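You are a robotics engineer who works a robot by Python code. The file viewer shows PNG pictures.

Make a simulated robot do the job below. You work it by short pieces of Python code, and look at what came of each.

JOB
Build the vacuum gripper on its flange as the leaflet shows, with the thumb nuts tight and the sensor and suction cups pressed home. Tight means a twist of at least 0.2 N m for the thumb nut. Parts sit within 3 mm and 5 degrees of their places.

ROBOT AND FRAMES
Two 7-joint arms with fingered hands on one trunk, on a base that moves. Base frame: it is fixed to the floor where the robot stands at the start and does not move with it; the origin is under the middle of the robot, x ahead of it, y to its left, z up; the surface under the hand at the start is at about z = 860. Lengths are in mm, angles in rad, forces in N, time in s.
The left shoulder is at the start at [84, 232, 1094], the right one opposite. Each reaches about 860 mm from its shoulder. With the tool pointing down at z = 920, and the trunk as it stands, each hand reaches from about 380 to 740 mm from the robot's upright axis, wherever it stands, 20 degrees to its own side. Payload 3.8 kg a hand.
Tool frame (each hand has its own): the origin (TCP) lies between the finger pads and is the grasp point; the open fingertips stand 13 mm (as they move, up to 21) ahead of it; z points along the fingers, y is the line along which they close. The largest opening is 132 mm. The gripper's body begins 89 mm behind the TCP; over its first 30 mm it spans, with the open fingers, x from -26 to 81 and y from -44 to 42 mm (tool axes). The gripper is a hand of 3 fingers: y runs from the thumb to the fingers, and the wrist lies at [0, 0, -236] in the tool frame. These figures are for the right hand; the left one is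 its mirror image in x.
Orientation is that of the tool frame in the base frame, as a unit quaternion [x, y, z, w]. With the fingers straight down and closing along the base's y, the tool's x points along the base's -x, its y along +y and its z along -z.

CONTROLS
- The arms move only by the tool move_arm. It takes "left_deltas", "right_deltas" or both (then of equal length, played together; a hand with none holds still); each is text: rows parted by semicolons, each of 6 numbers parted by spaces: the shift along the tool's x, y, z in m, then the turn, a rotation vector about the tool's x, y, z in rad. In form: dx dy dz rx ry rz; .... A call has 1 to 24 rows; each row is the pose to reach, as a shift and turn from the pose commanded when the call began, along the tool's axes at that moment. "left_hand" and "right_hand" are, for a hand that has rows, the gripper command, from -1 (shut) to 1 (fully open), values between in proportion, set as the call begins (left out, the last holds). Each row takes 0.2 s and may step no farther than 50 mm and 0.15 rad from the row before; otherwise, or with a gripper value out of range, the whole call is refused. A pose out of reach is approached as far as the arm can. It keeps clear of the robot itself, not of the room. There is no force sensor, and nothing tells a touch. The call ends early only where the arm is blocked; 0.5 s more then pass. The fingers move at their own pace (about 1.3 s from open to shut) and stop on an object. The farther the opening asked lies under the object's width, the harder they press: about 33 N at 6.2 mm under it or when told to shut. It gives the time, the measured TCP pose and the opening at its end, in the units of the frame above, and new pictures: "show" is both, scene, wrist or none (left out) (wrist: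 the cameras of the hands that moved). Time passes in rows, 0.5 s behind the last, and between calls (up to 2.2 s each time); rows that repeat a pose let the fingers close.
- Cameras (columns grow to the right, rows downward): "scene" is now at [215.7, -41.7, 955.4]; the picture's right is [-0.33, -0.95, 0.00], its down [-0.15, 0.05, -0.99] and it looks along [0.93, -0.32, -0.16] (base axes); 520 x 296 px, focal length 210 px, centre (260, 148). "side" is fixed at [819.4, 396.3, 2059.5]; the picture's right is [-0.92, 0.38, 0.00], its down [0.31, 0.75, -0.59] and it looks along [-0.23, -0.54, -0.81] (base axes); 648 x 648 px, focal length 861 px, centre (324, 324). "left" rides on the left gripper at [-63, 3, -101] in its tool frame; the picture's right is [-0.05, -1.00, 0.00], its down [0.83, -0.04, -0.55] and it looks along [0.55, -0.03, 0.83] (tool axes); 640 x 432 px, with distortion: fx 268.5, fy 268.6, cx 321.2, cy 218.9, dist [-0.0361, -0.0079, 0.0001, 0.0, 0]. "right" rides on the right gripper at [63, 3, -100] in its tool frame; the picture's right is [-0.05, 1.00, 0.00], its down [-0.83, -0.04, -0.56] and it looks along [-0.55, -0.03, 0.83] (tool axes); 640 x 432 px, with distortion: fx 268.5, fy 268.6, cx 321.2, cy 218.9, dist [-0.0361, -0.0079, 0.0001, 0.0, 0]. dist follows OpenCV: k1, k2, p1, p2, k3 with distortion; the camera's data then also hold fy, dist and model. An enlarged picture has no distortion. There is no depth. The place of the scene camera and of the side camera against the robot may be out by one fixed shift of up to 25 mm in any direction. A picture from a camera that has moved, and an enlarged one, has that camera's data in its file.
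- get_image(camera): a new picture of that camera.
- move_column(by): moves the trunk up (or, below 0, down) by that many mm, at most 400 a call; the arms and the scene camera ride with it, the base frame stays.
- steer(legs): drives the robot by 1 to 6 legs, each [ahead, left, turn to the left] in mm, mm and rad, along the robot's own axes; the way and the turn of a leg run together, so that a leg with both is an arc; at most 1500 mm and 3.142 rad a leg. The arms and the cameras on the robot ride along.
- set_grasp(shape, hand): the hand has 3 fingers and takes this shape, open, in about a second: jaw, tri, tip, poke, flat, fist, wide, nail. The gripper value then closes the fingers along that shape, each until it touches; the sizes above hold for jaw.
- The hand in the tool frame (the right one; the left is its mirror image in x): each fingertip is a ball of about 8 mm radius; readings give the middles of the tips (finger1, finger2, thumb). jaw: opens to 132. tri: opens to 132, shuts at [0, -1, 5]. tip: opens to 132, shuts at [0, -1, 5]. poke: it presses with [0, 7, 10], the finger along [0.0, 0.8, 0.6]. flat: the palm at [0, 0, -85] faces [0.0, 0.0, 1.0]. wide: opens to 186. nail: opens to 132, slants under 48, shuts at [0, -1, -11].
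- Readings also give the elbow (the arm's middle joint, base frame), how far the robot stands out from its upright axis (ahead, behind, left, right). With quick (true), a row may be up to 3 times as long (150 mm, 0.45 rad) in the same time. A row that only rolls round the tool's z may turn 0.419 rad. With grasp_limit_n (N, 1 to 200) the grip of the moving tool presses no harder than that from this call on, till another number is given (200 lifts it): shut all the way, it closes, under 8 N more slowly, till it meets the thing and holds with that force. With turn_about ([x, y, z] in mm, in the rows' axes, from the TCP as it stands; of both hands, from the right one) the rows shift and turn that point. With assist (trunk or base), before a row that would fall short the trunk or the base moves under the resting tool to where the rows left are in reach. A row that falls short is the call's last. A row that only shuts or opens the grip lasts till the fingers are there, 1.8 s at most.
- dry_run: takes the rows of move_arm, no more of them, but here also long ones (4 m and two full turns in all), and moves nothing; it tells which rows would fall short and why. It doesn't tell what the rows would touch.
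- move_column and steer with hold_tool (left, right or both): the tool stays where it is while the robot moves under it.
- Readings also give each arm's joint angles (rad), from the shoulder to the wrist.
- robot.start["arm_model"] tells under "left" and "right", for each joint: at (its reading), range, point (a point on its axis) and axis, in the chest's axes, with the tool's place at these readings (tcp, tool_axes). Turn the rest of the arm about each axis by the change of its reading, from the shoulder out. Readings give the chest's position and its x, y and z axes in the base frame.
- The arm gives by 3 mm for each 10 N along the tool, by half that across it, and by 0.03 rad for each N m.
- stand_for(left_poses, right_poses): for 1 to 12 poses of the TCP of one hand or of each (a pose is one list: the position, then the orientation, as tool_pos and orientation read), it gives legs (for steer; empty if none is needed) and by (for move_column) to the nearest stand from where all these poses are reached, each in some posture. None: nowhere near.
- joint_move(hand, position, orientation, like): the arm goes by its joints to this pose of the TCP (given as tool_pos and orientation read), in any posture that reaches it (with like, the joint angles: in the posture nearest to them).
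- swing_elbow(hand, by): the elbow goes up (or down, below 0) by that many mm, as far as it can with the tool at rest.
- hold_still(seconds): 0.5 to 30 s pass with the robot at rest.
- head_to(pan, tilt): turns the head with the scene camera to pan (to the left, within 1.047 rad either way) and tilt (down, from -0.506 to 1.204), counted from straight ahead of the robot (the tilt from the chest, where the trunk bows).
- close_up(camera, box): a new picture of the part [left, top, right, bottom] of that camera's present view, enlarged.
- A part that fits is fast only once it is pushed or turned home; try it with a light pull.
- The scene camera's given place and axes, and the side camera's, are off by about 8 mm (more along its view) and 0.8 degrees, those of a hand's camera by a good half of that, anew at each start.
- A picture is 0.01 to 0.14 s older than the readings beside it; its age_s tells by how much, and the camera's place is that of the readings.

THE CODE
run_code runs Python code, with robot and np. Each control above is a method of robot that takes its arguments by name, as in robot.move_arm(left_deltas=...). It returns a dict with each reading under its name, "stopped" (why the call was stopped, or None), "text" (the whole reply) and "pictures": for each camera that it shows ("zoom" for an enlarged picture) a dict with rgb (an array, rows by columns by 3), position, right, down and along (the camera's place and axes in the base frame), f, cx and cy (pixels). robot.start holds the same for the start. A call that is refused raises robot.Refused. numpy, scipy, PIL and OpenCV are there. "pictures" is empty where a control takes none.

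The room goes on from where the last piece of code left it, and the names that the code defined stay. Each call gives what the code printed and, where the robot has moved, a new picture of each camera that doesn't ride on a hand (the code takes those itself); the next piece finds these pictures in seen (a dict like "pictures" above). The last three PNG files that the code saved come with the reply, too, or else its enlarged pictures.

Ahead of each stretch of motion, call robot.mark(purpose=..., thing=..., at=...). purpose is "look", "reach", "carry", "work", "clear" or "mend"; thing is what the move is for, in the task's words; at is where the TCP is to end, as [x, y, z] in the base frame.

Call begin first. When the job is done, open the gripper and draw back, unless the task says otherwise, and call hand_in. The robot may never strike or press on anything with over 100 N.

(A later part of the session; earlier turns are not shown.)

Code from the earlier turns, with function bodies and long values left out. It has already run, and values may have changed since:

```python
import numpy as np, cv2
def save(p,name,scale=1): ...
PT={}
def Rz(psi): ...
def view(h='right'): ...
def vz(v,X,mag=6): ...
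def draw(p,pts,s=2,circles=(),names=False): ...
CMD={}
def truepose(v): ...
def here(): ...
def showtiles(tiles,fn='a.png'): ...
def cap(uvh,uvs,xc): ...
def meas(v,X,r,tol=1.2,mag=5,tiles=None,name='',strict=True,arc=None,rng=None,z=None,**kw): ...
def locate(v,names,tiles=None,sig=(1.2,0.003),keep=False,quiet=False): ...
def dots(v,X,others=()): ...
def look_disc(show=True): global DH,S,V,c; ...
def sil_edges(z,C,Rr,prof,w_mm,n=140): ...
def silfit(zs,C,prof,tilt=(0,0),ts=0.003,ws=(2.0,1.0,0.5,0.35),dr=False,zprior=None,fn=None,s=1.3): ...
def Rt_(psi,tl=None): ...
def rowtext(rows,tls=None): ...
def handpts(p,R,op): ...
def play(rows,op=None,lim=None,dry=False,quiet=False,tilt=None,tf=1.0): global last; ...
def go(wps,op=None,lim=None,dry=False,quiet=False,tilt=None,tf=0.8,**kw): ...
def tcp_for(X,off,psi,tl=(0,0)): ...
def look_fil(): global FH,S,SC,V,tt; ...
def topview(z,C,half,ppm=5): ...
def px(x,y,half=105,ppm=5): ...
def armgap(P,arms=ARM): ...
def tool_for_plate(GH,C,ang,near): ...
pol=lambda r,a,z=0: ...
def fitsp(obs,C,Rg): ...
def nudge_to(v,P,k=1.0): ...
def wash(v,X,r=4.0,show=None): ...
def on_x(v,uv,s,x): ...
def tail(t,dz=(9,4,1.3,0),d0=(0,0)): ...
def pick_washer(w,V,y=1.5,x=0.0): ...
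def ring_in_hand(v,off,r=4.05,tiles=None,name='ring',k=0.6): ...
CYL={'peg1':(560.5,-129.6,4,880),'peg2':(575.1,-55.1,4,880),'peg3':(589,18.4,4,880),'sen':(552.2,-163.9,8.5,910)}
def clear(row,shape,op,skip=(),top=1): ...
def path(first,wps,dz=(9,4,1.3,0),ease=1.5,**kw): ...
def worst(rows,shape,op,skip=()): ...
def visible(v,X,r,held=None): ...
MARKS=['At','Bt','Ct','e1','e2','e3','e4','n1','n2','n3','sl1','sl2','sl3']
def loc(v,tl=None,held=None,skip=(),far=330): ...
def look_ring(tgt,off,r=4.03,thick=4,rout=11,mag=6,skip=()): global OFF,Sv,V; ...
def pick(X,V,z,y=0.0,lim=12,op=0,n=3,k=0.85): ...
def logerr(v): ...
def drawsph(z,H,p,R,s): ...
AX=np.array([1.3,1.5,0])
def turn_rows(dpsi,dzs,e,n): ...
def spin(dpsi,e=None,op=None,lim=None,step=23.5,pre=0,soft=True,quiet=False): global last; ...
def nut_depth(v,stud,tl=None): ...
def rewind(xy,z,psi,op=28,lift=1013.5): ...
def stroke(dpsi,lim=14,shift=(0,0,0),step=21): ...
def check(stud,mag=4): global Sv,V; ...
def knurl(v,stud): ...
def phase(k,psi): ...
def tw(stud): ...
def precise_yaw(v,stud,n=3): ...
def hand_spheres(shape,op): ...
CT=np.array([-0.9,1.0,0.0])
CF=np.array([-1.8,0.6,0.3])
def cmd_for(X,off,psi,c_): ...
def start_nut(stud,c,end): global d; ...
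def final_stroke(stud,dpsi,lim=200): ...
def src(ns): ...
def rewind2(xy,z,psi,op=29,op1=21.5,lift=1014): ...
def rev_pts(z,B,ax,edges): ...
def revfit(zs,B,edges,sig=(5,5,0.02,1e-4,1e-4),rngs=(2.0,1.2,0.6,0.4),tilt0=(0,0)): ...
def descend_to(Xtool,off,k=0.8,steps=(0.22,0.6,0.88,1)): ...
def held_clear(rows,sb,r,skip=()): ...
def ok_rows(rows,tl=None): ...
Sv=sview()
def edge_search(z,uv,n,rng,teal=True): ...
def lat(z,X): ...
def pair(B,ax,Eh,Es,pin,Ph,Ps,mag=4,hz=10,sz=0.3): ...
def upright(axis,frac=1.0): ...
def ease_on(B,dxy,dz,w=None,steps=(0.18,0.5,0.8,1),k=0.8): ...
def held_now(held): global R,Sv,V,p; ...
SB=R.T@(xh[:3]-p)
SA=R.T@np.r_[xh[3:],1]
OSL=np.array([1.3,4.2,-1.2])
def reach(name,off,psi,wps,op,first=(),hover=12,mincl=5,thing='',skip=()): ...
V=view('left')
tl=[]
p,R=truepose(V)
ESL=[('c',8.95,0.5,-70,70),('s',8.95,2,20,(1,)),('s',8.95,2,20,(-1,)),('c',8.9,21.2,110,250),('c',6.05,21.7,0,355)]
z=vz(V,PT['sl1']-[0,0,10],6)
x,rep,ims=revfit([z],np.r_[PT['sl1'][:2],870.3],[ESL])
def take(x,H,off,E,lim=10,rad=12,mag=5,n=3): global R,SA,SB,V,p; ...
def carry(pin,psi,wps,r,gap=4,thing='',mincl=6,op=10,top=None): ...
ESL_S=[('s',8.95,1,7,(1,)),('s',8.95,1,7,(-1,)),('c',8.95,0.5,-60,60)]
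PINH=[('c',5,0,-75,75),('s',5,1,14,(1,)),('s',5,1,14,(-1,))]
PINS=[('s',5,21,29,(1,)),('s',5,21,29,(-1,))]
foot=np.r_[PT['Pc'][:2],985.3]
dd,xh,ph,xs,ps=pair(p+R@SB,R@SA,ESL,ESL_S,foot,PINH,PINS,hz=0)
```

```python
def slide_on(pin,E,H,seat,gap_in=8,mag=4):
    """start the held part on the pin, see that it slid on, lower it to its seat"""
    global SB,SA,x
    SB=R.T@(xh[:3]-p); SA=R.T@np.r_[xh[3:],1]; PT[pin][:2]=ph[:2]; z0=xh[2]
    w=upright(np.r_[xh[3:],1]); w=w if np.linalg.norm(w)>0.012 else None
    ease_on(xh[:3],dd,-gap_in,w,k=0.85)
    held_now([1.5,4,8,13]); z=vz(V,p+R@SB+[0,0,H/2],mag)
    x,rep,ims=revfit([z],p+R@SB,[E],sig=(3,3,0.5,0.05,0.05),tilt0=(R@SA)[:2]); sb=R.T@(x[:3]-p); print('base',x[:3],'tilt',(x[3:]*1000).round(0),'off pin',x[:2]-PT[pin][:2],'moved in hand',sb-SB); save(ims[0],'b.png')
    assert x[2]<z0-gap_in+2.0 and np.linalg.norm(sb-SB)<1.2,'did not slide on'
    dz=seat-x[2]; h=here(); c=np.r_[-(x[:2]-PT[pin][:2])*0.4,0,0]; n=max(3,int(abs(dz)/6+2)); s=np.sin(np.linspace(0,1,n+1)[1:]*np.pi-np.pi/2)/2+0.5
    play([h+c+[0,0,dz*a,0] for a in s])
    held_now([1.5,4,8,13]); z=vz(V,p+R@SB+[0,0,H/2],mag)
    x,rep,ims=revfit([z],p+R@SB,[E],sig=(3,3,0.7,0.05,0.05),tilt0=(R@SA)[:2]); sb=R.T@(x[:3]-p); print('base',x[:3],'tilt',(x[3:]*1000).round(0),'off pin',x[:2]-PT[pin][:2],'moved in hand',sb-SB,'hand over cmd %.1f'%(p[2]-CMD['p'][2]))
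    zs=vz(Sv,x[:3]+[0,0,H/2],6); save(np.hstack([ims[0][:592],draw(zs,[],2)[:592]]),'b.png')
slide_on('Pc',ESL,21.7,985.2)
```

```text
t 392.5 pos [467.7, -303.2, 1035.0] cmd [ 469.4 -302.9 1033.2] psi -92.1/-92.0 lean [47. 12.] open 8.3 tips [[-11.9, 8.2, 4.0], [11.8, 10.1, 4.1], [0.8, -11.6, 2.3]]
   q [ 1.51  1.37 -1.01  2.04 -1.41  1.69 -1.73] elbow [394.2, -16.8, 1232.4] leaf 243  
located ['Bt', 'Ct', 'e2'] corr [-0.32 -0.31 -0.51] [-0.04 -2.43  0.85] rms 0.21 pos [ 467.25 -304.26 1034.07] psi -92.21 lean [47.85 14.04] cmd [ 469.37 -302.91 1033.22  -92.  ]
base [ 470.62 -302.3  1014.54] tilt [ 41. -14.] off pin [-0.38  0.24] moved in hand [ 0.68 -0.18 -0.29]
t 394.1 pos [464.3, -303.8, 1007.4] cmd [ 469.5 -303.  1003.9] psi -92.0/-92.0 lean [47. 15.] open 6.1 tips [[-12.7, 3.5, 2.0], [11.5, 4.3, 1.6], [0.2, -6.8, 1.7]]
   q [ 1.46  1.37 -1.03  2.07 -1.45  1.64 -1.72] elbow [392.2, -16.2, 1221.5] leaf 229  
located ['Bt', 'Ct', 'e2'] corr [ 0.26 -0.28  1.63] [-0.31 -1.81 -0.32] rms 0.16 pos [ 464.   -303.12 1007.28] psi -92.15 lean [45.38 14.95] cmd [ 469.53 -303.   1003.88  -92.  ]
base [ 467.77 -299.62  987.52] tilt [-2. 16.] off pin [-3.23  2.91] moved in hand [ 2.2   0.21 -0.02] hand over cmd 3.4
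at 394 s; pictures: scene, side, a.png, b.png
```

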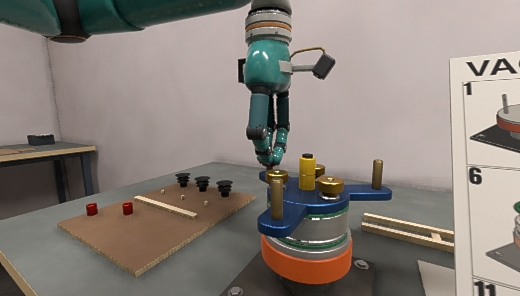

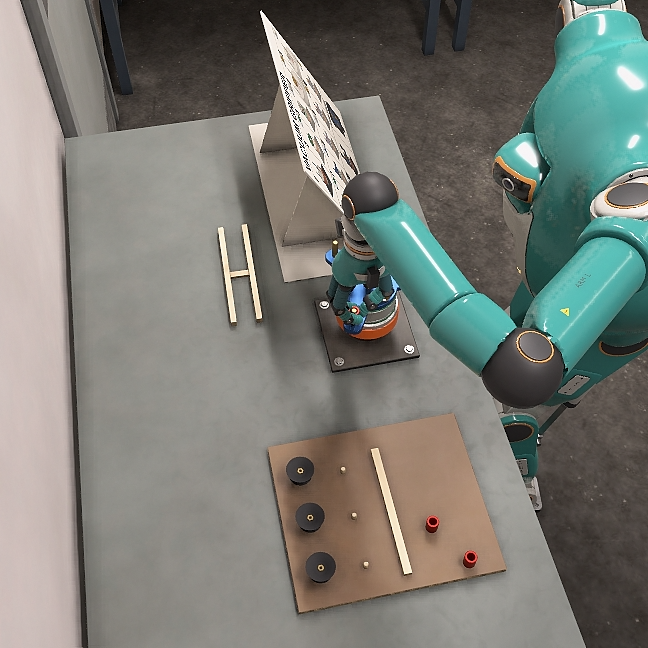

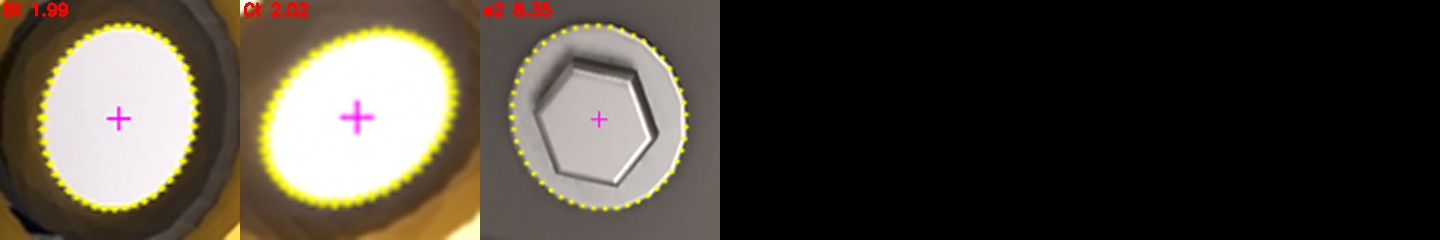

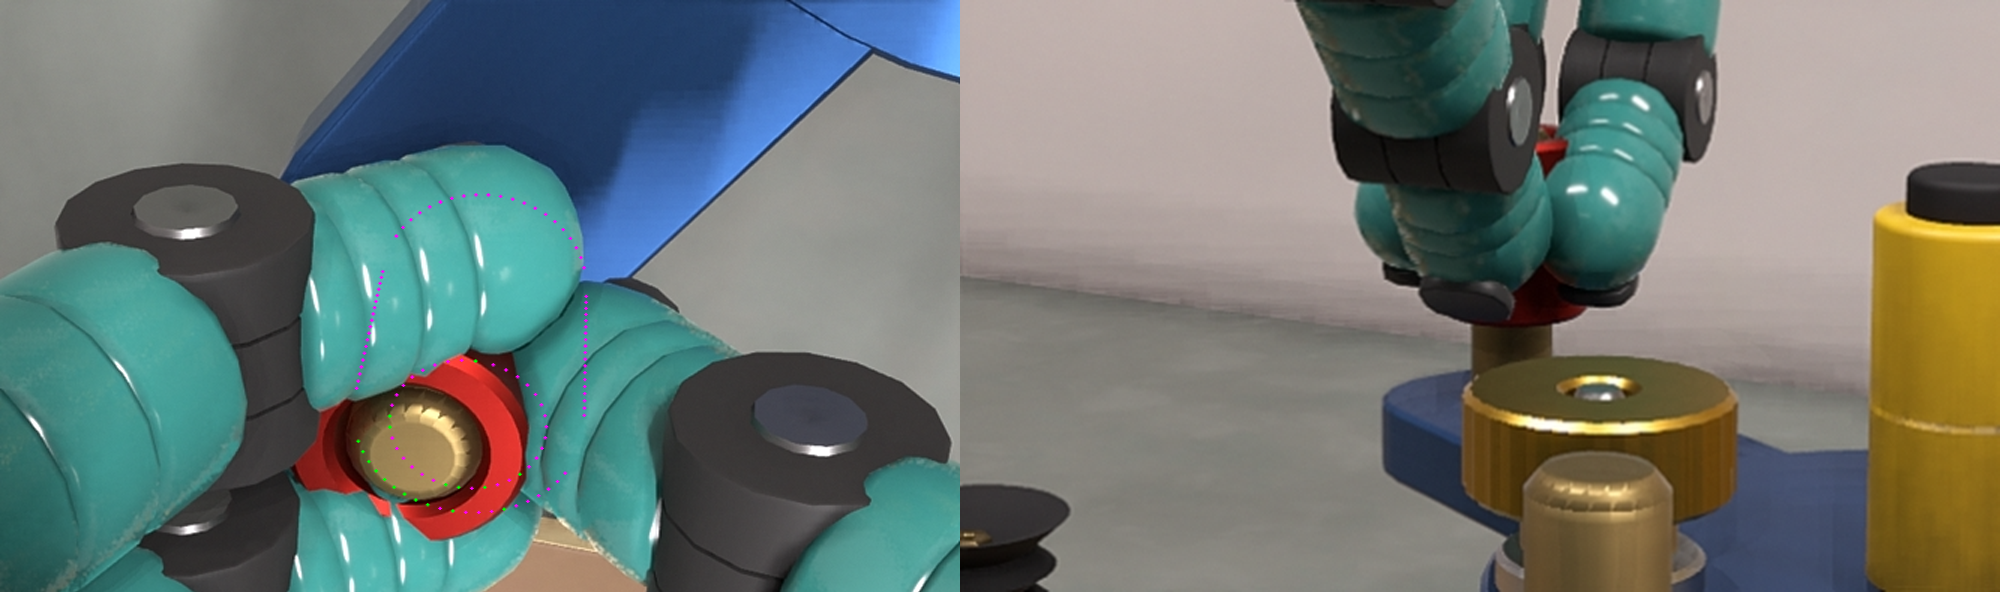

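```python
robot.mark(purpose='clear',thing='sleeve',at=[469.,-303.,1022.])
h=here()
play([h+[0,0,2,0],h+[0,0,6,0],h+[0,0,15,0],h+[0,0,20,0]],op=26,tilt=(0,0))
held_now(None); foot=np.r_[PT['Pc'][:2],985.3]
z=vz(V,foot+[0,0,18],4); zs=vz(Sv,foot+[0,0,20],6)
save(np.hstack([draw(z,[],1.5)[:592],draw(zs,[],2)[:592]]),'b.png')
```

```text
t 395.4 pos [469.0, -302.0, 1026.7] cmd [ 469.5 -303.  1023.9] psi -92.1/-92.0 lean [-1. -1.] open 26.6 tips [[-11.9, 21.3, 5.7], [12.1, 21.5, 6.1], [-0.3, -21.8, 4.2]]
   q [ 1.48  1.37 -1.    2.   -1.38  1.67 -1.77] elbow [392.1, -15.3, 1227.4] leaf 240  
located ['Bt', 'Ct', 'e2'] corr [0.61 0.78 0.63] [-1.1   0.4  -1.75] rms 0.12 pos [ 468.67 -303.57 1024.57] psi -92.21 lean [-0.47 -1.66] cmd [ 469.53 -303.   1023.88  -92.  ]
at 395 s; pictures: scene, side, a.png, b.png
```

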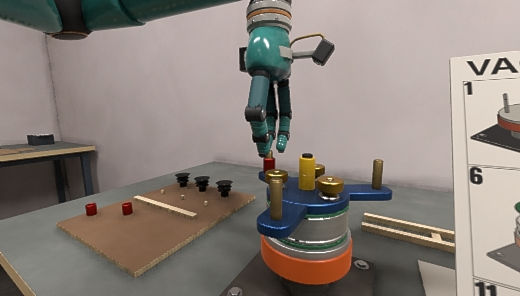

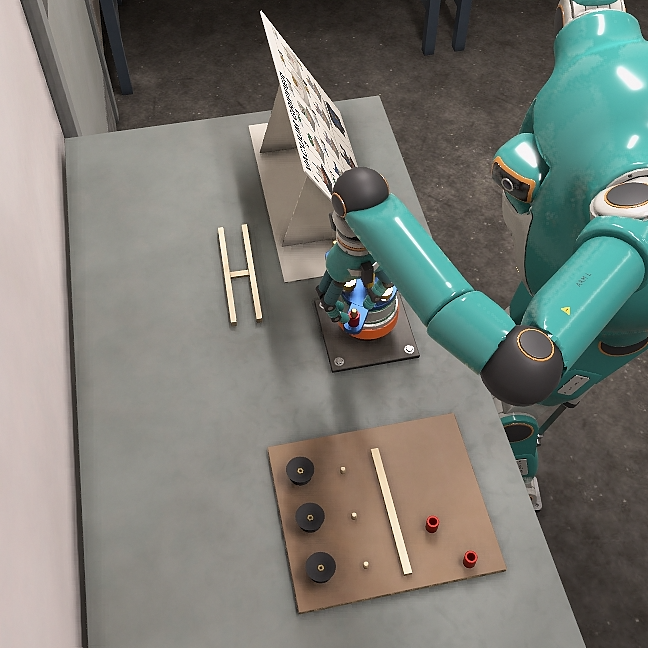

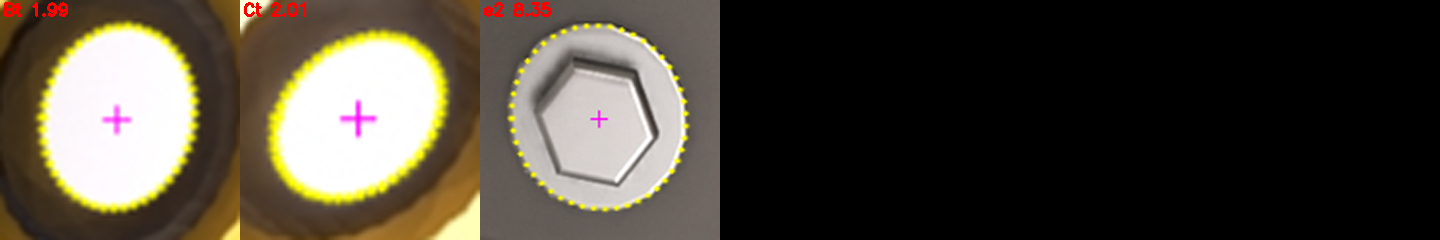

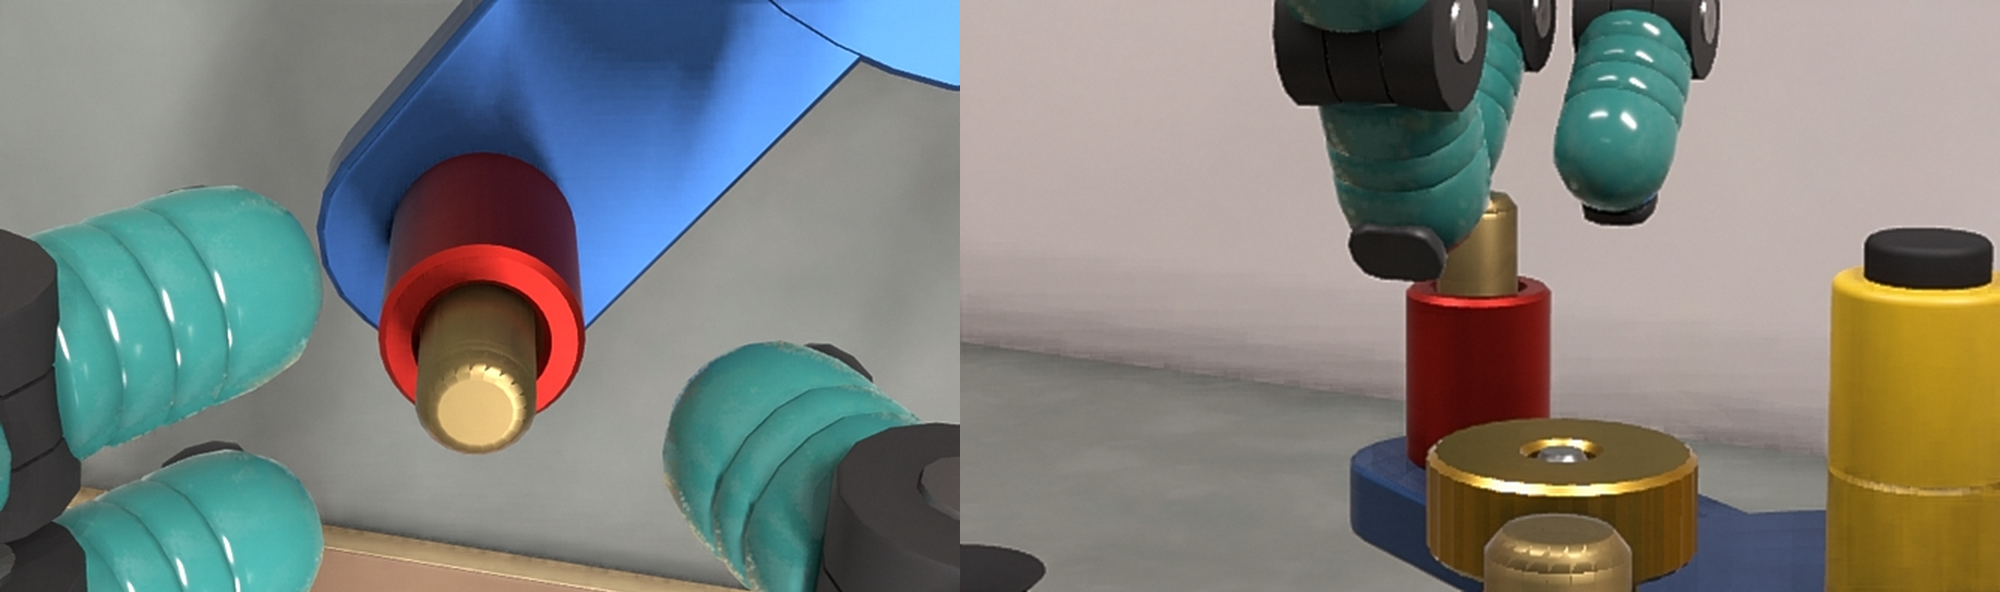

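```python
ESL_ON=[('c',8.95,0.5,-70,70),('s',8.95,2,20,(1,)),('s',8.95,2,20,(-1,)),('c',8.9,21.2,100,135),('c',8.9,21.2,225,260),('c',6.05,21.7,50,110),('c',6.05,21.7,250,310)]
x,rep,ims=revfit([z],foot,[ESL_ON],sig=(2,2,3,0.03,0.03)); print('sleeve on Pc',x,rep)
assert abs(x[2]-985.3)<1.2
CYL['sC']=(PT['Pc'][0],PT['Pc'][1],9,1007.2)
h=here()
reach('sl2',OSL,-35,[np.r_[471,-255,1045,-80],np.r_[475,-50,985,-44]],25,first=[h+[0,0,9,1]],thing='sleeve')
def sleeve_look(name):
    global V,p,R,x
    V=view('left'); tl=[]; loc(V,tl,skip=(name,)); p,R=truepose(V)
    z=vz(V,PT[name]-[0,0,10],6); x,rep,ims=revfit([z],np.r_[PT[name][:2],870.3],[ESL]); print(x,rep); save(ims[0],'b.png')
    print('top in tool',R.T@(x[:3]+[0,0,21.7]-p))
sleeve_look('sl2')
```

```text
sleeve on Pc [ 470.75 -302.71  984.87   -0.      0.  ] [[(0.0, 21), (-0.0, 19), (0.0, 19), (0.0, 6), (0.0, 6), (0.03, 7), (0.04, 7)]]
(13.5, 'Pc')
[[470.0, -303.0, 1033.0, -91.0], [470.0, -290.0, 1038.0, -88.0], [471.0, -257.0, 1045.0, -80.0], [472.0, -221.0, 1042.0, -73.0], [472.0, -185.0, 1035.0, -67.0], [473.0, -150.0, 1026.0, -61.0], [474.0, -116.0, 1015.0, -55.0], [474.0, -82.0, 1002.0, -50.0], [475.0, -50.0, 985.0, -44.0], [476.0, -25.0, 960.0, -39.0], [476.0, -6.0, 929.0, -36.0], [476.0, -1.0, 915.0, -35.0], [476.0, -1.0, 906.0, -35.0], [476.0, -1.0, 903.0, -35.0]]
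14 rows: every row is in reach | leaf 115
t 398.5 pos [475.7, -0.2, 905.3] cmd [476.4  -0.6 902.8] psi -35.4/-35.0 lean [ 1. -3.] open 24.2 tips [[-12.0, 20.4, 5.7], [12.0, 20.8, 6.2], [0.3, -20.6, 3.7]]
   q [ 1.04  2.04 -1.35  1.92 -1.3   1.02 -1.68] elbow [238.4, 103.3, 1287.6] leaf 458  
located ['sl3'] corr [ 1.44  0.66 -0.39] [-0.13 -0.15 -0.73] rms 0.07 pos [476.48  -0.38 902.45] psi -35.52 lean [-2.23 -2.34] cmd [476.36  -0.64 902.8  -35.  ]
[476.98   2.65 870.3   -0.     0.  ] [[(0.01, 21), (0.02, 19), (0.02, 19), (-0.01, 21), (0.01, 36)]]
top in tool [ 1.35  2.8  10.44]
at 399 s; pictures: scene, side, b.png
```

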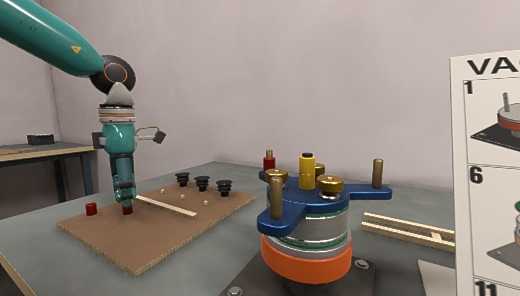

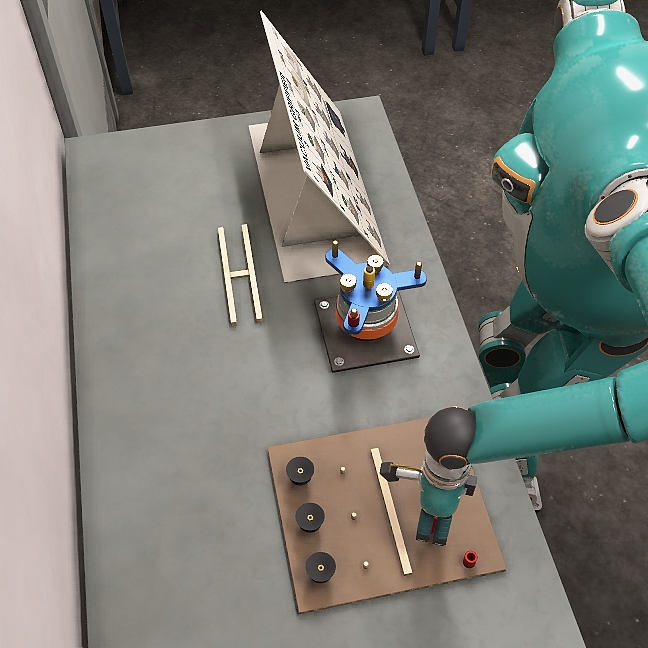

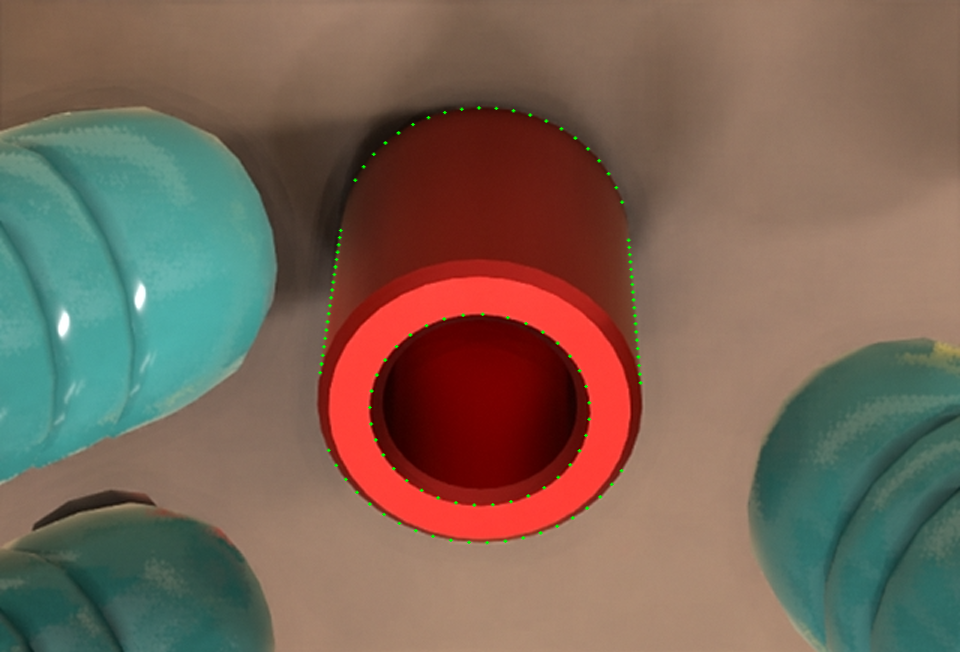

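```python
def take(x,H,off,E,lim=10,rad=12,mag=5,n=3,op=0):
    global V,p,R,SB,SA
    descend_to(R.T@(x[:3]+[0,0,H]-p),off,k=0.6)
    play([here()]*n,op=op,lim=lim)
    V=view('left'); tl=[]; loc(V,tl,held=[1.3,4,8,rad]); p,R=truepose(V)
    z=vz(V,x[:3]+[0,0,H/2],mag)
    y,rep,ims=revfit([z],x[:3],[E],sig=(5,5,0.3,0.05,0.05)); print(y,y[3:]*1000,rep); save(ims[0],'b.png')
    SB=R.T@(y[:3]-p); SA=R.T@np.r_[y[3:],1]; print('top in tool',SB+H*SA,'base in tool',SB)
MARKS.remove('sl2'); CYL.pop('sl2')
take(x,21.7,[1.6,3.7,-1.5],ESL,lim=10,op=8.5,n=2)
```

```text
t 401.0 pos [474.2, -2.7, 891.7] cmd [476.2  -1.2 890.9] psi -35.4/-35.0 lean [ 1. -3.] open 11.1 tips [[-11.5, 10.4, 5.6], [11.9, 11.8, 4.3], [0.3, -13.1, 3.8]]
   q [ 1.03  2.02 -1.36  1.93 -1.32  1.   -1.66] elbow [242.6, 101.2, 1284.4] leaf 459  
Traceback (most recent call last):
  File "code130", line 20, in loc
    return locate(v,names,tl)
  File "code62", line 28, in locate
    ms=[(n,meas(v,PT[n],RAD[n],0.5,5 if RAD[n]<17 else 3,tiles if it else None,n,rng=3.5 if it==0 else 0.8)) for n in names]; ms=[(n,m) for n,m in ms if m]
           ~~~~^^^^^^^^^^^^^^^^^^^^^^^^^^^^^^^^^^^^^^^^^^^^^^^^^^^^^^^^^^^^^^^^^^^^^^^^^^^^^^^^^^^^^^^^^^^^
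  File "code62", line 20, in meas
    uv,C,rr,res=circ(z,proj(corr(z),X),X[2],r,min(tol,r*0.5),arc=arc,**kw)
                ~~~~^^^^^^^^^^^^^^^^^^^^^^^^^^^^^^^^^^^^^^^^^^^^^^^^^^^^^^
  File "code10", line 52, in circ
    return proj(q,C),C,r,res
                         ^^^
UnboundLocalError: cannot access local variable 'res' where it is not associated with a value
at 401 s; pictures: scene, side, 2828_zoom.png
```

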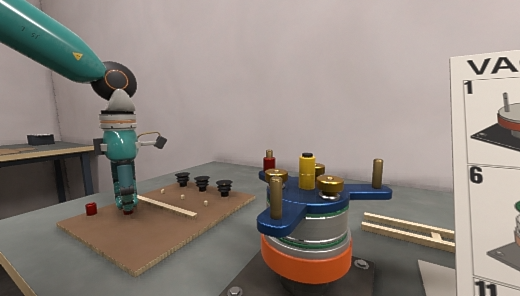

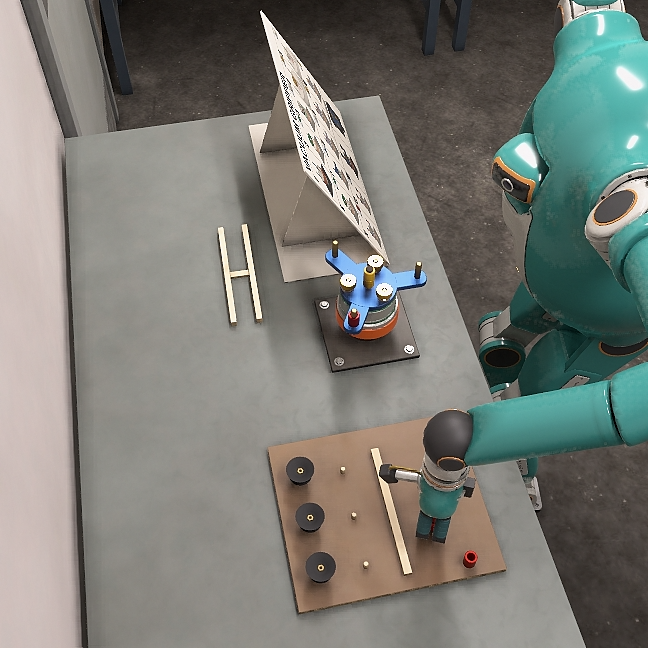

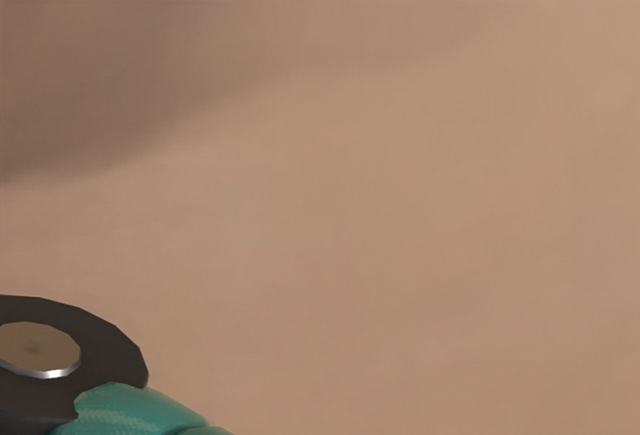

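```python
_meas0=meas
def meas(*a,**k):
    try: return _meas0(*a,**k)
    except UnboundLocalError: return None
def in_hand(x,H,E,mag=5,rad=12):
    global V,p,R,SB,SA
    V=view('left'); tl=[]; loc(V,tl,held=[1.3,4,8,rad],far=240); p,R=truepose(V)
    z=vz(V,x[:3]+[0,0,H/2],mag)
    y,rep,ims=revfit([z],x[:3],[E],sig=(5,5,0.4,0.05,0.05)); print(y,y[3:]*1000,rep); save(ims[0],'b.png')
    SB=R.T@(y[:3]-p); SA=R.T@np.r_[y[3:],1]; print('top in tool',SB+H*SA,'base in tool',SB)
def take(x,H,off,E,lim=10,rad=12,mag=5,n=3,op=0):
    descend_to(R.T@(x[:3]+[0,0,H]-p),off,k=0.6)
    play([here()]*n,op=op,lim=lim); in_hand(x,H,E,mag,rad)
in_hand(x,21.7,ESL)
```

```text
located [] corr [0. 0. 0.] [0. 0. 0.] rms 0.00 pos [475.28  -3.38 891.74] psi -35.41 lean [-1.66 -0.94] cmd [476.17  -1.17 890.86 -35.  ]
[477.82   2.13 870.27  -0.02   0.  ] [-18.23   3.49] [[(0.07, 5), (None, 0), (0.08, 3), (-0.05, 5), (-0.0, 13)]]
top in tool [ 1.49  5.8  -0.24] base in tool [ 1.1   6.   21.46]
at 401 s; pictures: b.png
```

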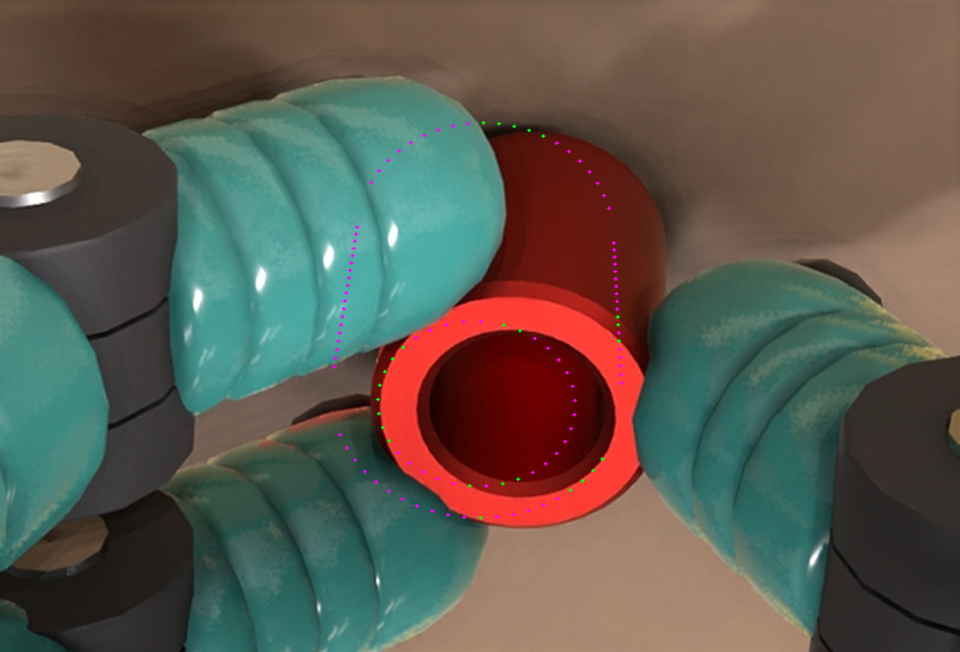

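```python
def in_hand(sb,H,E,mag=5,rad=12):
    global V,p,R,SB,SA
    V=view('left'); tl=[]; loc(V,tl,held=[1.3,4,8,rad],far=240); p,R=truepose(V); B=p+R@np.array(sb,float)
    z=vz(V,B+[0,0,H/2],mag)
    y,rep,ims=revfit([z],B,[E],sig=(5,5,0.8,0.05,0.05)); print(y,y[3:]*1000,rep); save(ims[0],'b.png')
    SB=R.T@(y[:3]-p); SA=R.T@np.r_[y[3:],1]; print('top in tool',SB+H*SA,'base in tool',SB)
def take(x,H,off,E,lim=10,rad=12,mag=5,n=3,op=0):
    descend_to(R.T@(x[:3]+[0,0,H]-p),off,k=0.6)
    play([here()]*n,op=op,lim=lim); in_hand(np.array(off)+[0,-0.3,H],H,E,mag,rad)
in_hand([1.6,3.3,20.3],21.7,ESL)
```

```text
located [] corr [0. 0. 0.] [0. 0. 0.] rms 0.00 pos [475.28  -3.38 891.74] psi -35.41 lean [-1.66 -0.94] cmd [476.17  -1.17 890.86 -35.  ]
[475.72  -0.9  871.52   0.02   0.05] [21.19 45.95] [[(0.0, 15), (-0.08, 2), (-0.01, 6), (-0.02, 12), (0.02, 36)]]
top in tool [ 1.28  3.36 -1.48] base in tool [ 1.06  2.31 20.22]
at 401 s; pictures: b.png
```

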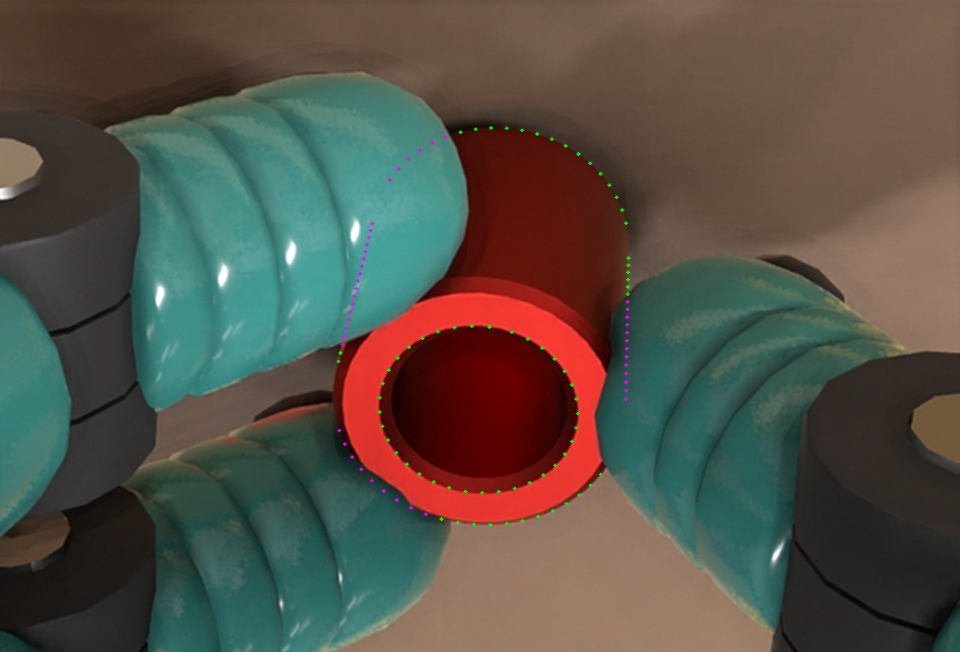

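```python
carry('Pa',-92,[np.r_[468,-20,960,-41],np.r_[400,-190,1050,-68],np.r_[350,-322,1064,-88]],9,thing='sleeve')
held_now([1.5,4,8,13]); foot=np.r_[PT['Pa'][:2],985.1]
PINS2=[('s',5,3,29,(1,)),('s',5,3,29,(-1,))]
dd,xh,ph,xs,ps=pair(p+R@SB,R@SA,ESL,ESL_S,foot,PINH,PINS2,hz=0)
```

```text
tilt [  8. -48.   0.] (26.5, 'strip35') (38.4, 'strip33') (16.6, 'Pa')
[[476.0, -1.0, 894.0, -35.0], [476.0, -1.0, 903.0, -35.0], [475.0, -3.0, 918.0, -36.0], [470.0, -16.0, 953.0, -40.0], [460.0, -38.0, 981.0, -45.0], [449.0, -67.0, 1001.0, -50.0], [436.0, -98.0, 1018.0, -54.0], [424.0, -130.0, 1032.0, -59.0], [411.0, -163.0, 1044.0, -64.0], [397.0, -197.0, 1051.0, -69.0], [384.0, -231.0, 1056.0, -74.0], [371.0, -266.0, 1060.0, -79.0], [358.0, -300.0, 1063.0, -85.0], [345.0, -335.0, 1061.0, -90.0], [340.0, -348.0, 1054.0, -92.0], [340.0, -348.0, 1045.0, -92.0], [340.0, -348.0, 1043.0, -92.0], [340.0, -348.0, 1041.0, -92.0]]
18 rows: every row is in reach | leaf 119
t 404.9 pos [339.3, -350.1, 1044.4] cmd [ 339.9 -347.8 1041.5] psi -91.8/-92.0 lean [44.  9.] open 11.1 tips [[-11.5, 10.4, 5.6], [11.9, 11.8, 4.3], [0.3, -13.1, 3.8]]
   q [ 1.58  1.19 -0.94  2.36 -1.3   1.73 -1.21] elbow [413.4, -68.2, 1232.6] leaf 258  
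located ['At', 'Bt', 'e1', 'e4'] corr [-0.26  0.13 -0.47] [-1.29 -2.04  0.62] rms 0.19 pos [ 338.42 -348.98 1042.23] psi -92.06 lean [45.45  8.44] cmd [ 339.87 -347.81 1041.46  -92.  ]
hand: part [ 341.6  -348.01 1022.14] tilt [17. -1.] pin [ 340.1  -347.33] diff [ 1.5  -0.68] | scene lateral 1.14 (hand says 1.03), tilt lateral 11 (hand 5), base over foot 37.52
   res [[(-0.01, 16), (-0.02, 2), (-0.03, 6), (-0.04, 10), (0.01, 34)]] [[(-0.01, 13), (-0.06, 14), (0.08, 14)]] [[(0.02, 7), (-0.05, 4), (-0.02, 18)]] [[(-0.02, 12), (0.03, 12)]]
   combined offset [ 1.5  -0.78]
at 405 s; pictures: scene, side, a.png, b.png
```

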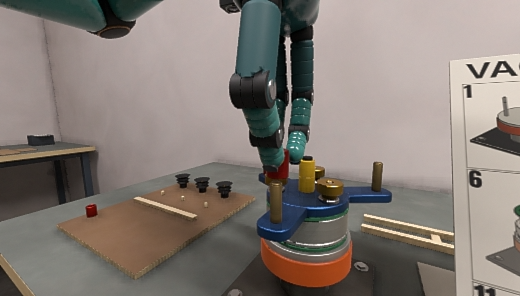

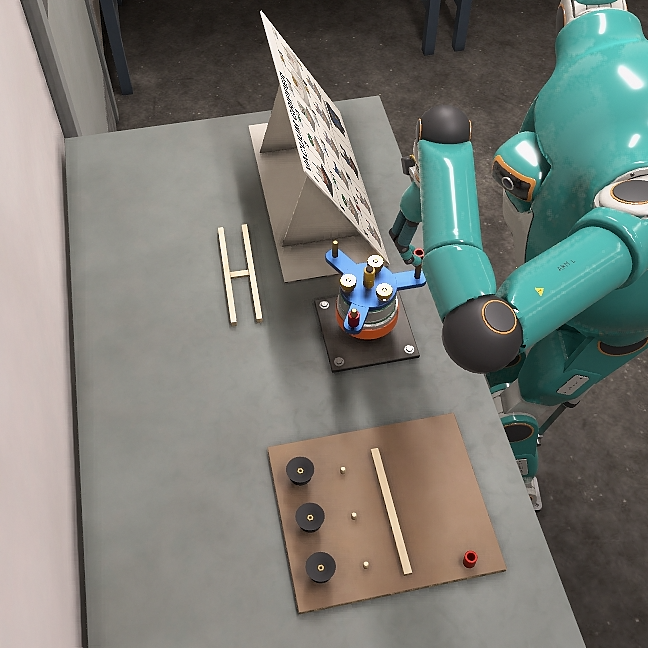

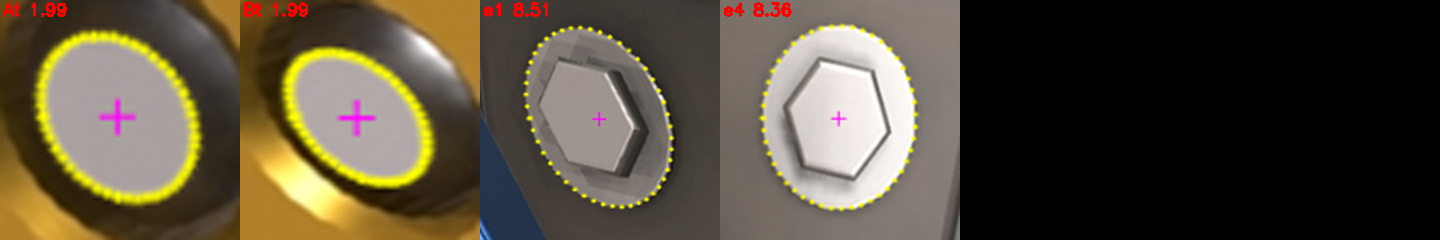

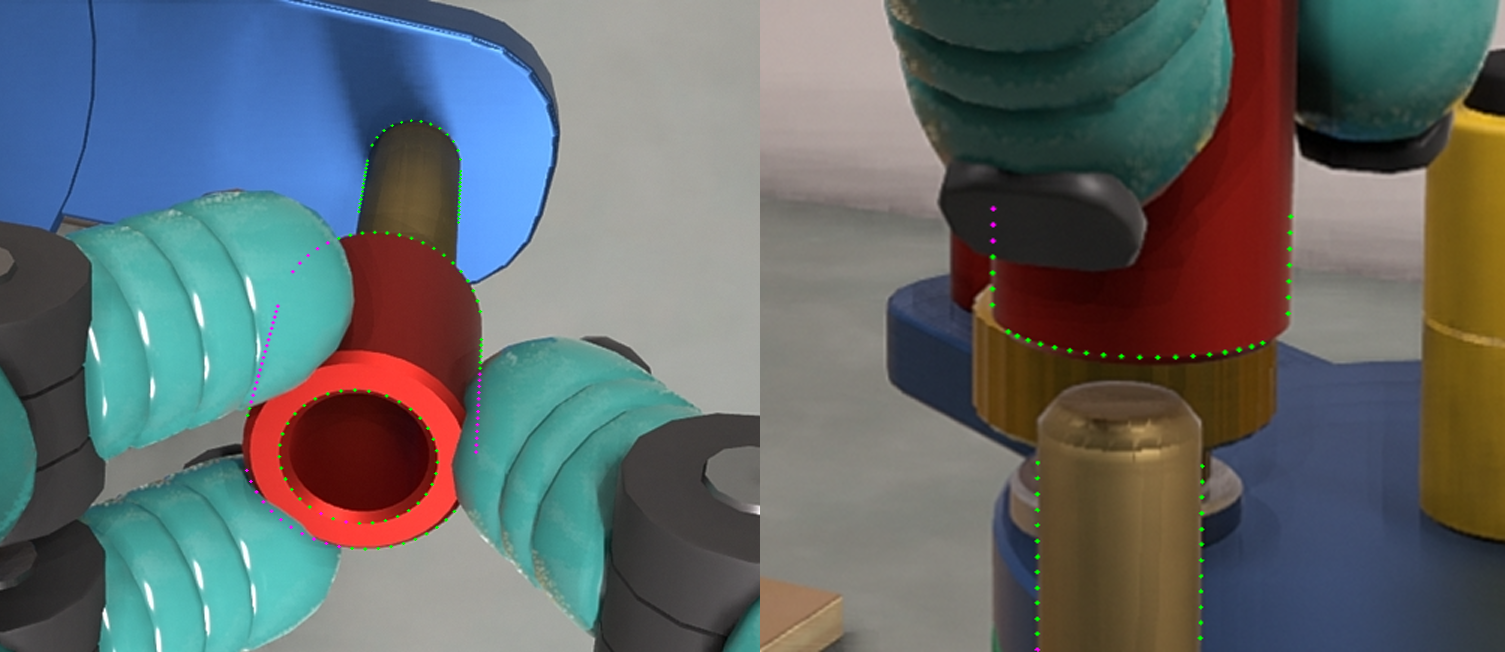

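```python
def fit_held(pin,E,H,mag=4,sz=1.0,scene=True):
    global x
    held_now([1.5,4,8,13]); z=vz(V,p+R@SB+[0,0,H/2],mag)
    x,rep,ims=revfit([z],p+R@SB,[E],sig=(3,3,sz,0.05,0.05),tilt0=(R@SA)[:2]); sb=R.T@(x[:3]-p)
    print('base',x[:3],'tilt',(x[3:]*1000).round(0),'off pin',x[:2]-PT[pin][:2],'moved in hand',sb-SB,'hand-cmd',p-CMD['p'],rep)
    zs=vz(Sv,x[:3]+[0,0,H/3],6 if pin!='Pa' else 4); save(np.hstack([ims[0][:592],draw(zs,[],2)[:592]]),'b.png'); return sb-SB
SB=R.T@(xh[:3]-p); SA=R.T@np.r_[xh[3:],1]; PT['Pa'][:2]=ph[:2]
ease_on(xh[:3],dd,-9,upright(np.r_[xh[3:],1]),k=0.75)
fit_held('Pa',ESL,21.7)
```

```text
t 406.1 pos [337.8, -348.5, 1034.5] cmd [ 338.4 -347.2 1032.4] psi -91.9/-92.0 lean [64.  6.] open 10.1 tips [[-11.4, 8.8, 3.8], [11.1, 11.0, 5.3], [-0.1, -11.7, 2.3]]
   q [ 1.56  1.2  -0.94  2.39 -1.34  1.72 -1.2 ] elbow [414.8, -64.9, 1232.5] leaf 257  
located ['At', 'Bt', 'e1', 'e4'] corr [ 0.03  0.75 -1.08] [ 1.26 -0.81 -0.25] rms 0.21 pos [ 337.61 -347.4  1033.35] psi -92.00 lean [64.94  5.58] cmd [ 338.41 -347.2  1032.4   -92.  ]
base [ 340.08 -346.82 1013.9 ] tilt [85. 41.] off pin [-0.01  0.5 ] moved in hand [-0.37 -1.04 -0.65] hand-cmd [-0.8  -0.2   0.95] [[(0.03, 16), (None, 0), (None, 0), (-0.04, 8), (0.05, 30)]]
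at 406 s; pictures: scene, side, a.png, b.png
```

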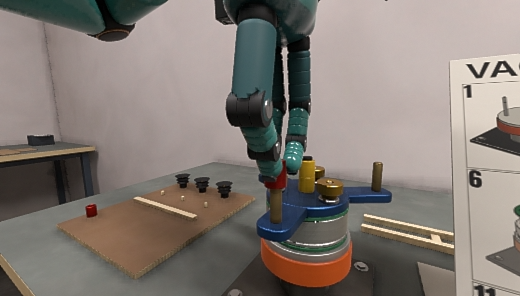

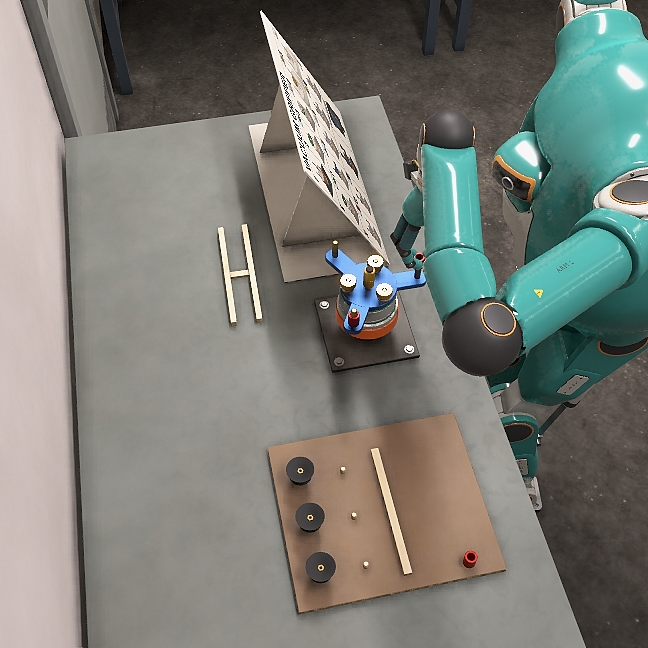

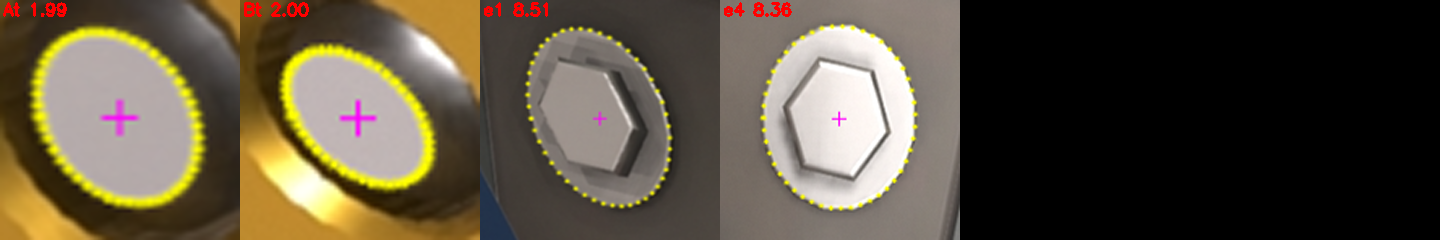

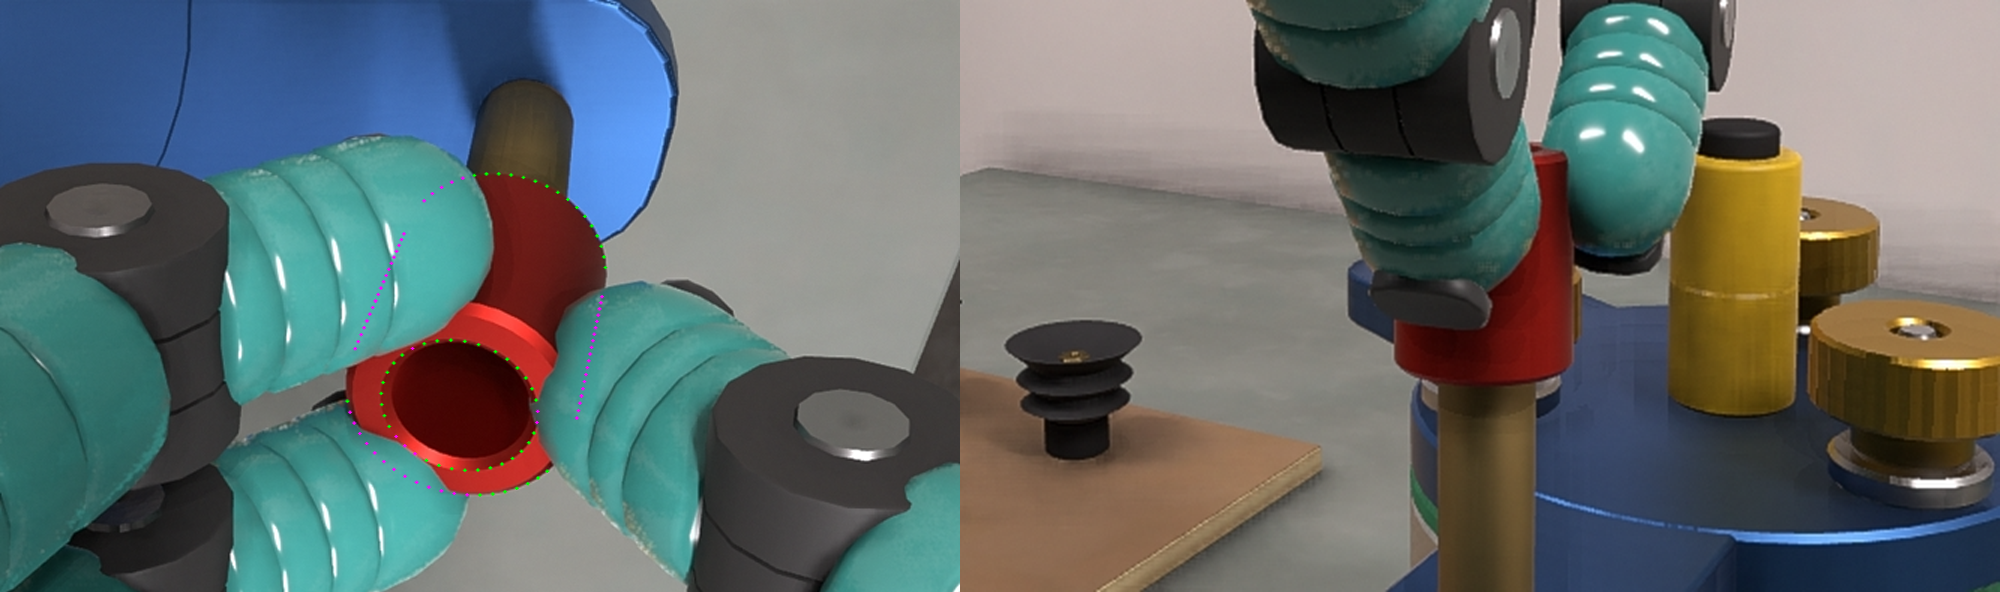

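```python
SB=R.T@(x[:3]-p); SA=R.T@np.r_[x[3:],1]
h=here(); c=np.r_[-x[3:]*16*0.8-(x[:2]-PT['Pa'][:2])*0.5,0,0]; print(c)
play([h+c+[0,0,-z,0] for z in (0.5,3,7,10,11)])
fit_held('Pa',ESL,21.7)
```

```text
[-1.09 -0.78  0.    0.  ]
t 407.6 pos [335.7, -348.1, 1023.0] cmd [ 337.3 -348.  1021.4] psi -91.9/-92.0 lean [64.  6.] open 6.9 tips [[-12.0, 8.2, 4.2], [11.8, 9.4, 4.3], [-0.1, -8.9, 2.3]]
   q [ 1.54  1.18 -0.96  2.4  -1.38  1.7  -1.18] elbow [414.1, -70.0, 1223.4] leaf 251  
located ['At', 'Bt', 'e4'] corr [ 0.86 -0.01  0.37] [-0.66 -1.41  0.09] rms 0.09 pos [ 335.32 -348.38 1021.97] psi -91.98 lean [64.4   6.43] cmd [ 337.32 -347.98 1021.4   -92.  ]
base [ 336.93 -347.53 1002.49] tilt [68. 47.] off pin [-3.17 -0.2 ] moved in hand [ 0.22 -0.86 -0.02] hand-cmd [-2.   -0.4   0.56] [[(-0.01, 2), (None, 0), (None, 0), (-0.0, 1), (-0.04, 3)]]
at 408 s; pictures: scene, side, a.png, b.png
```

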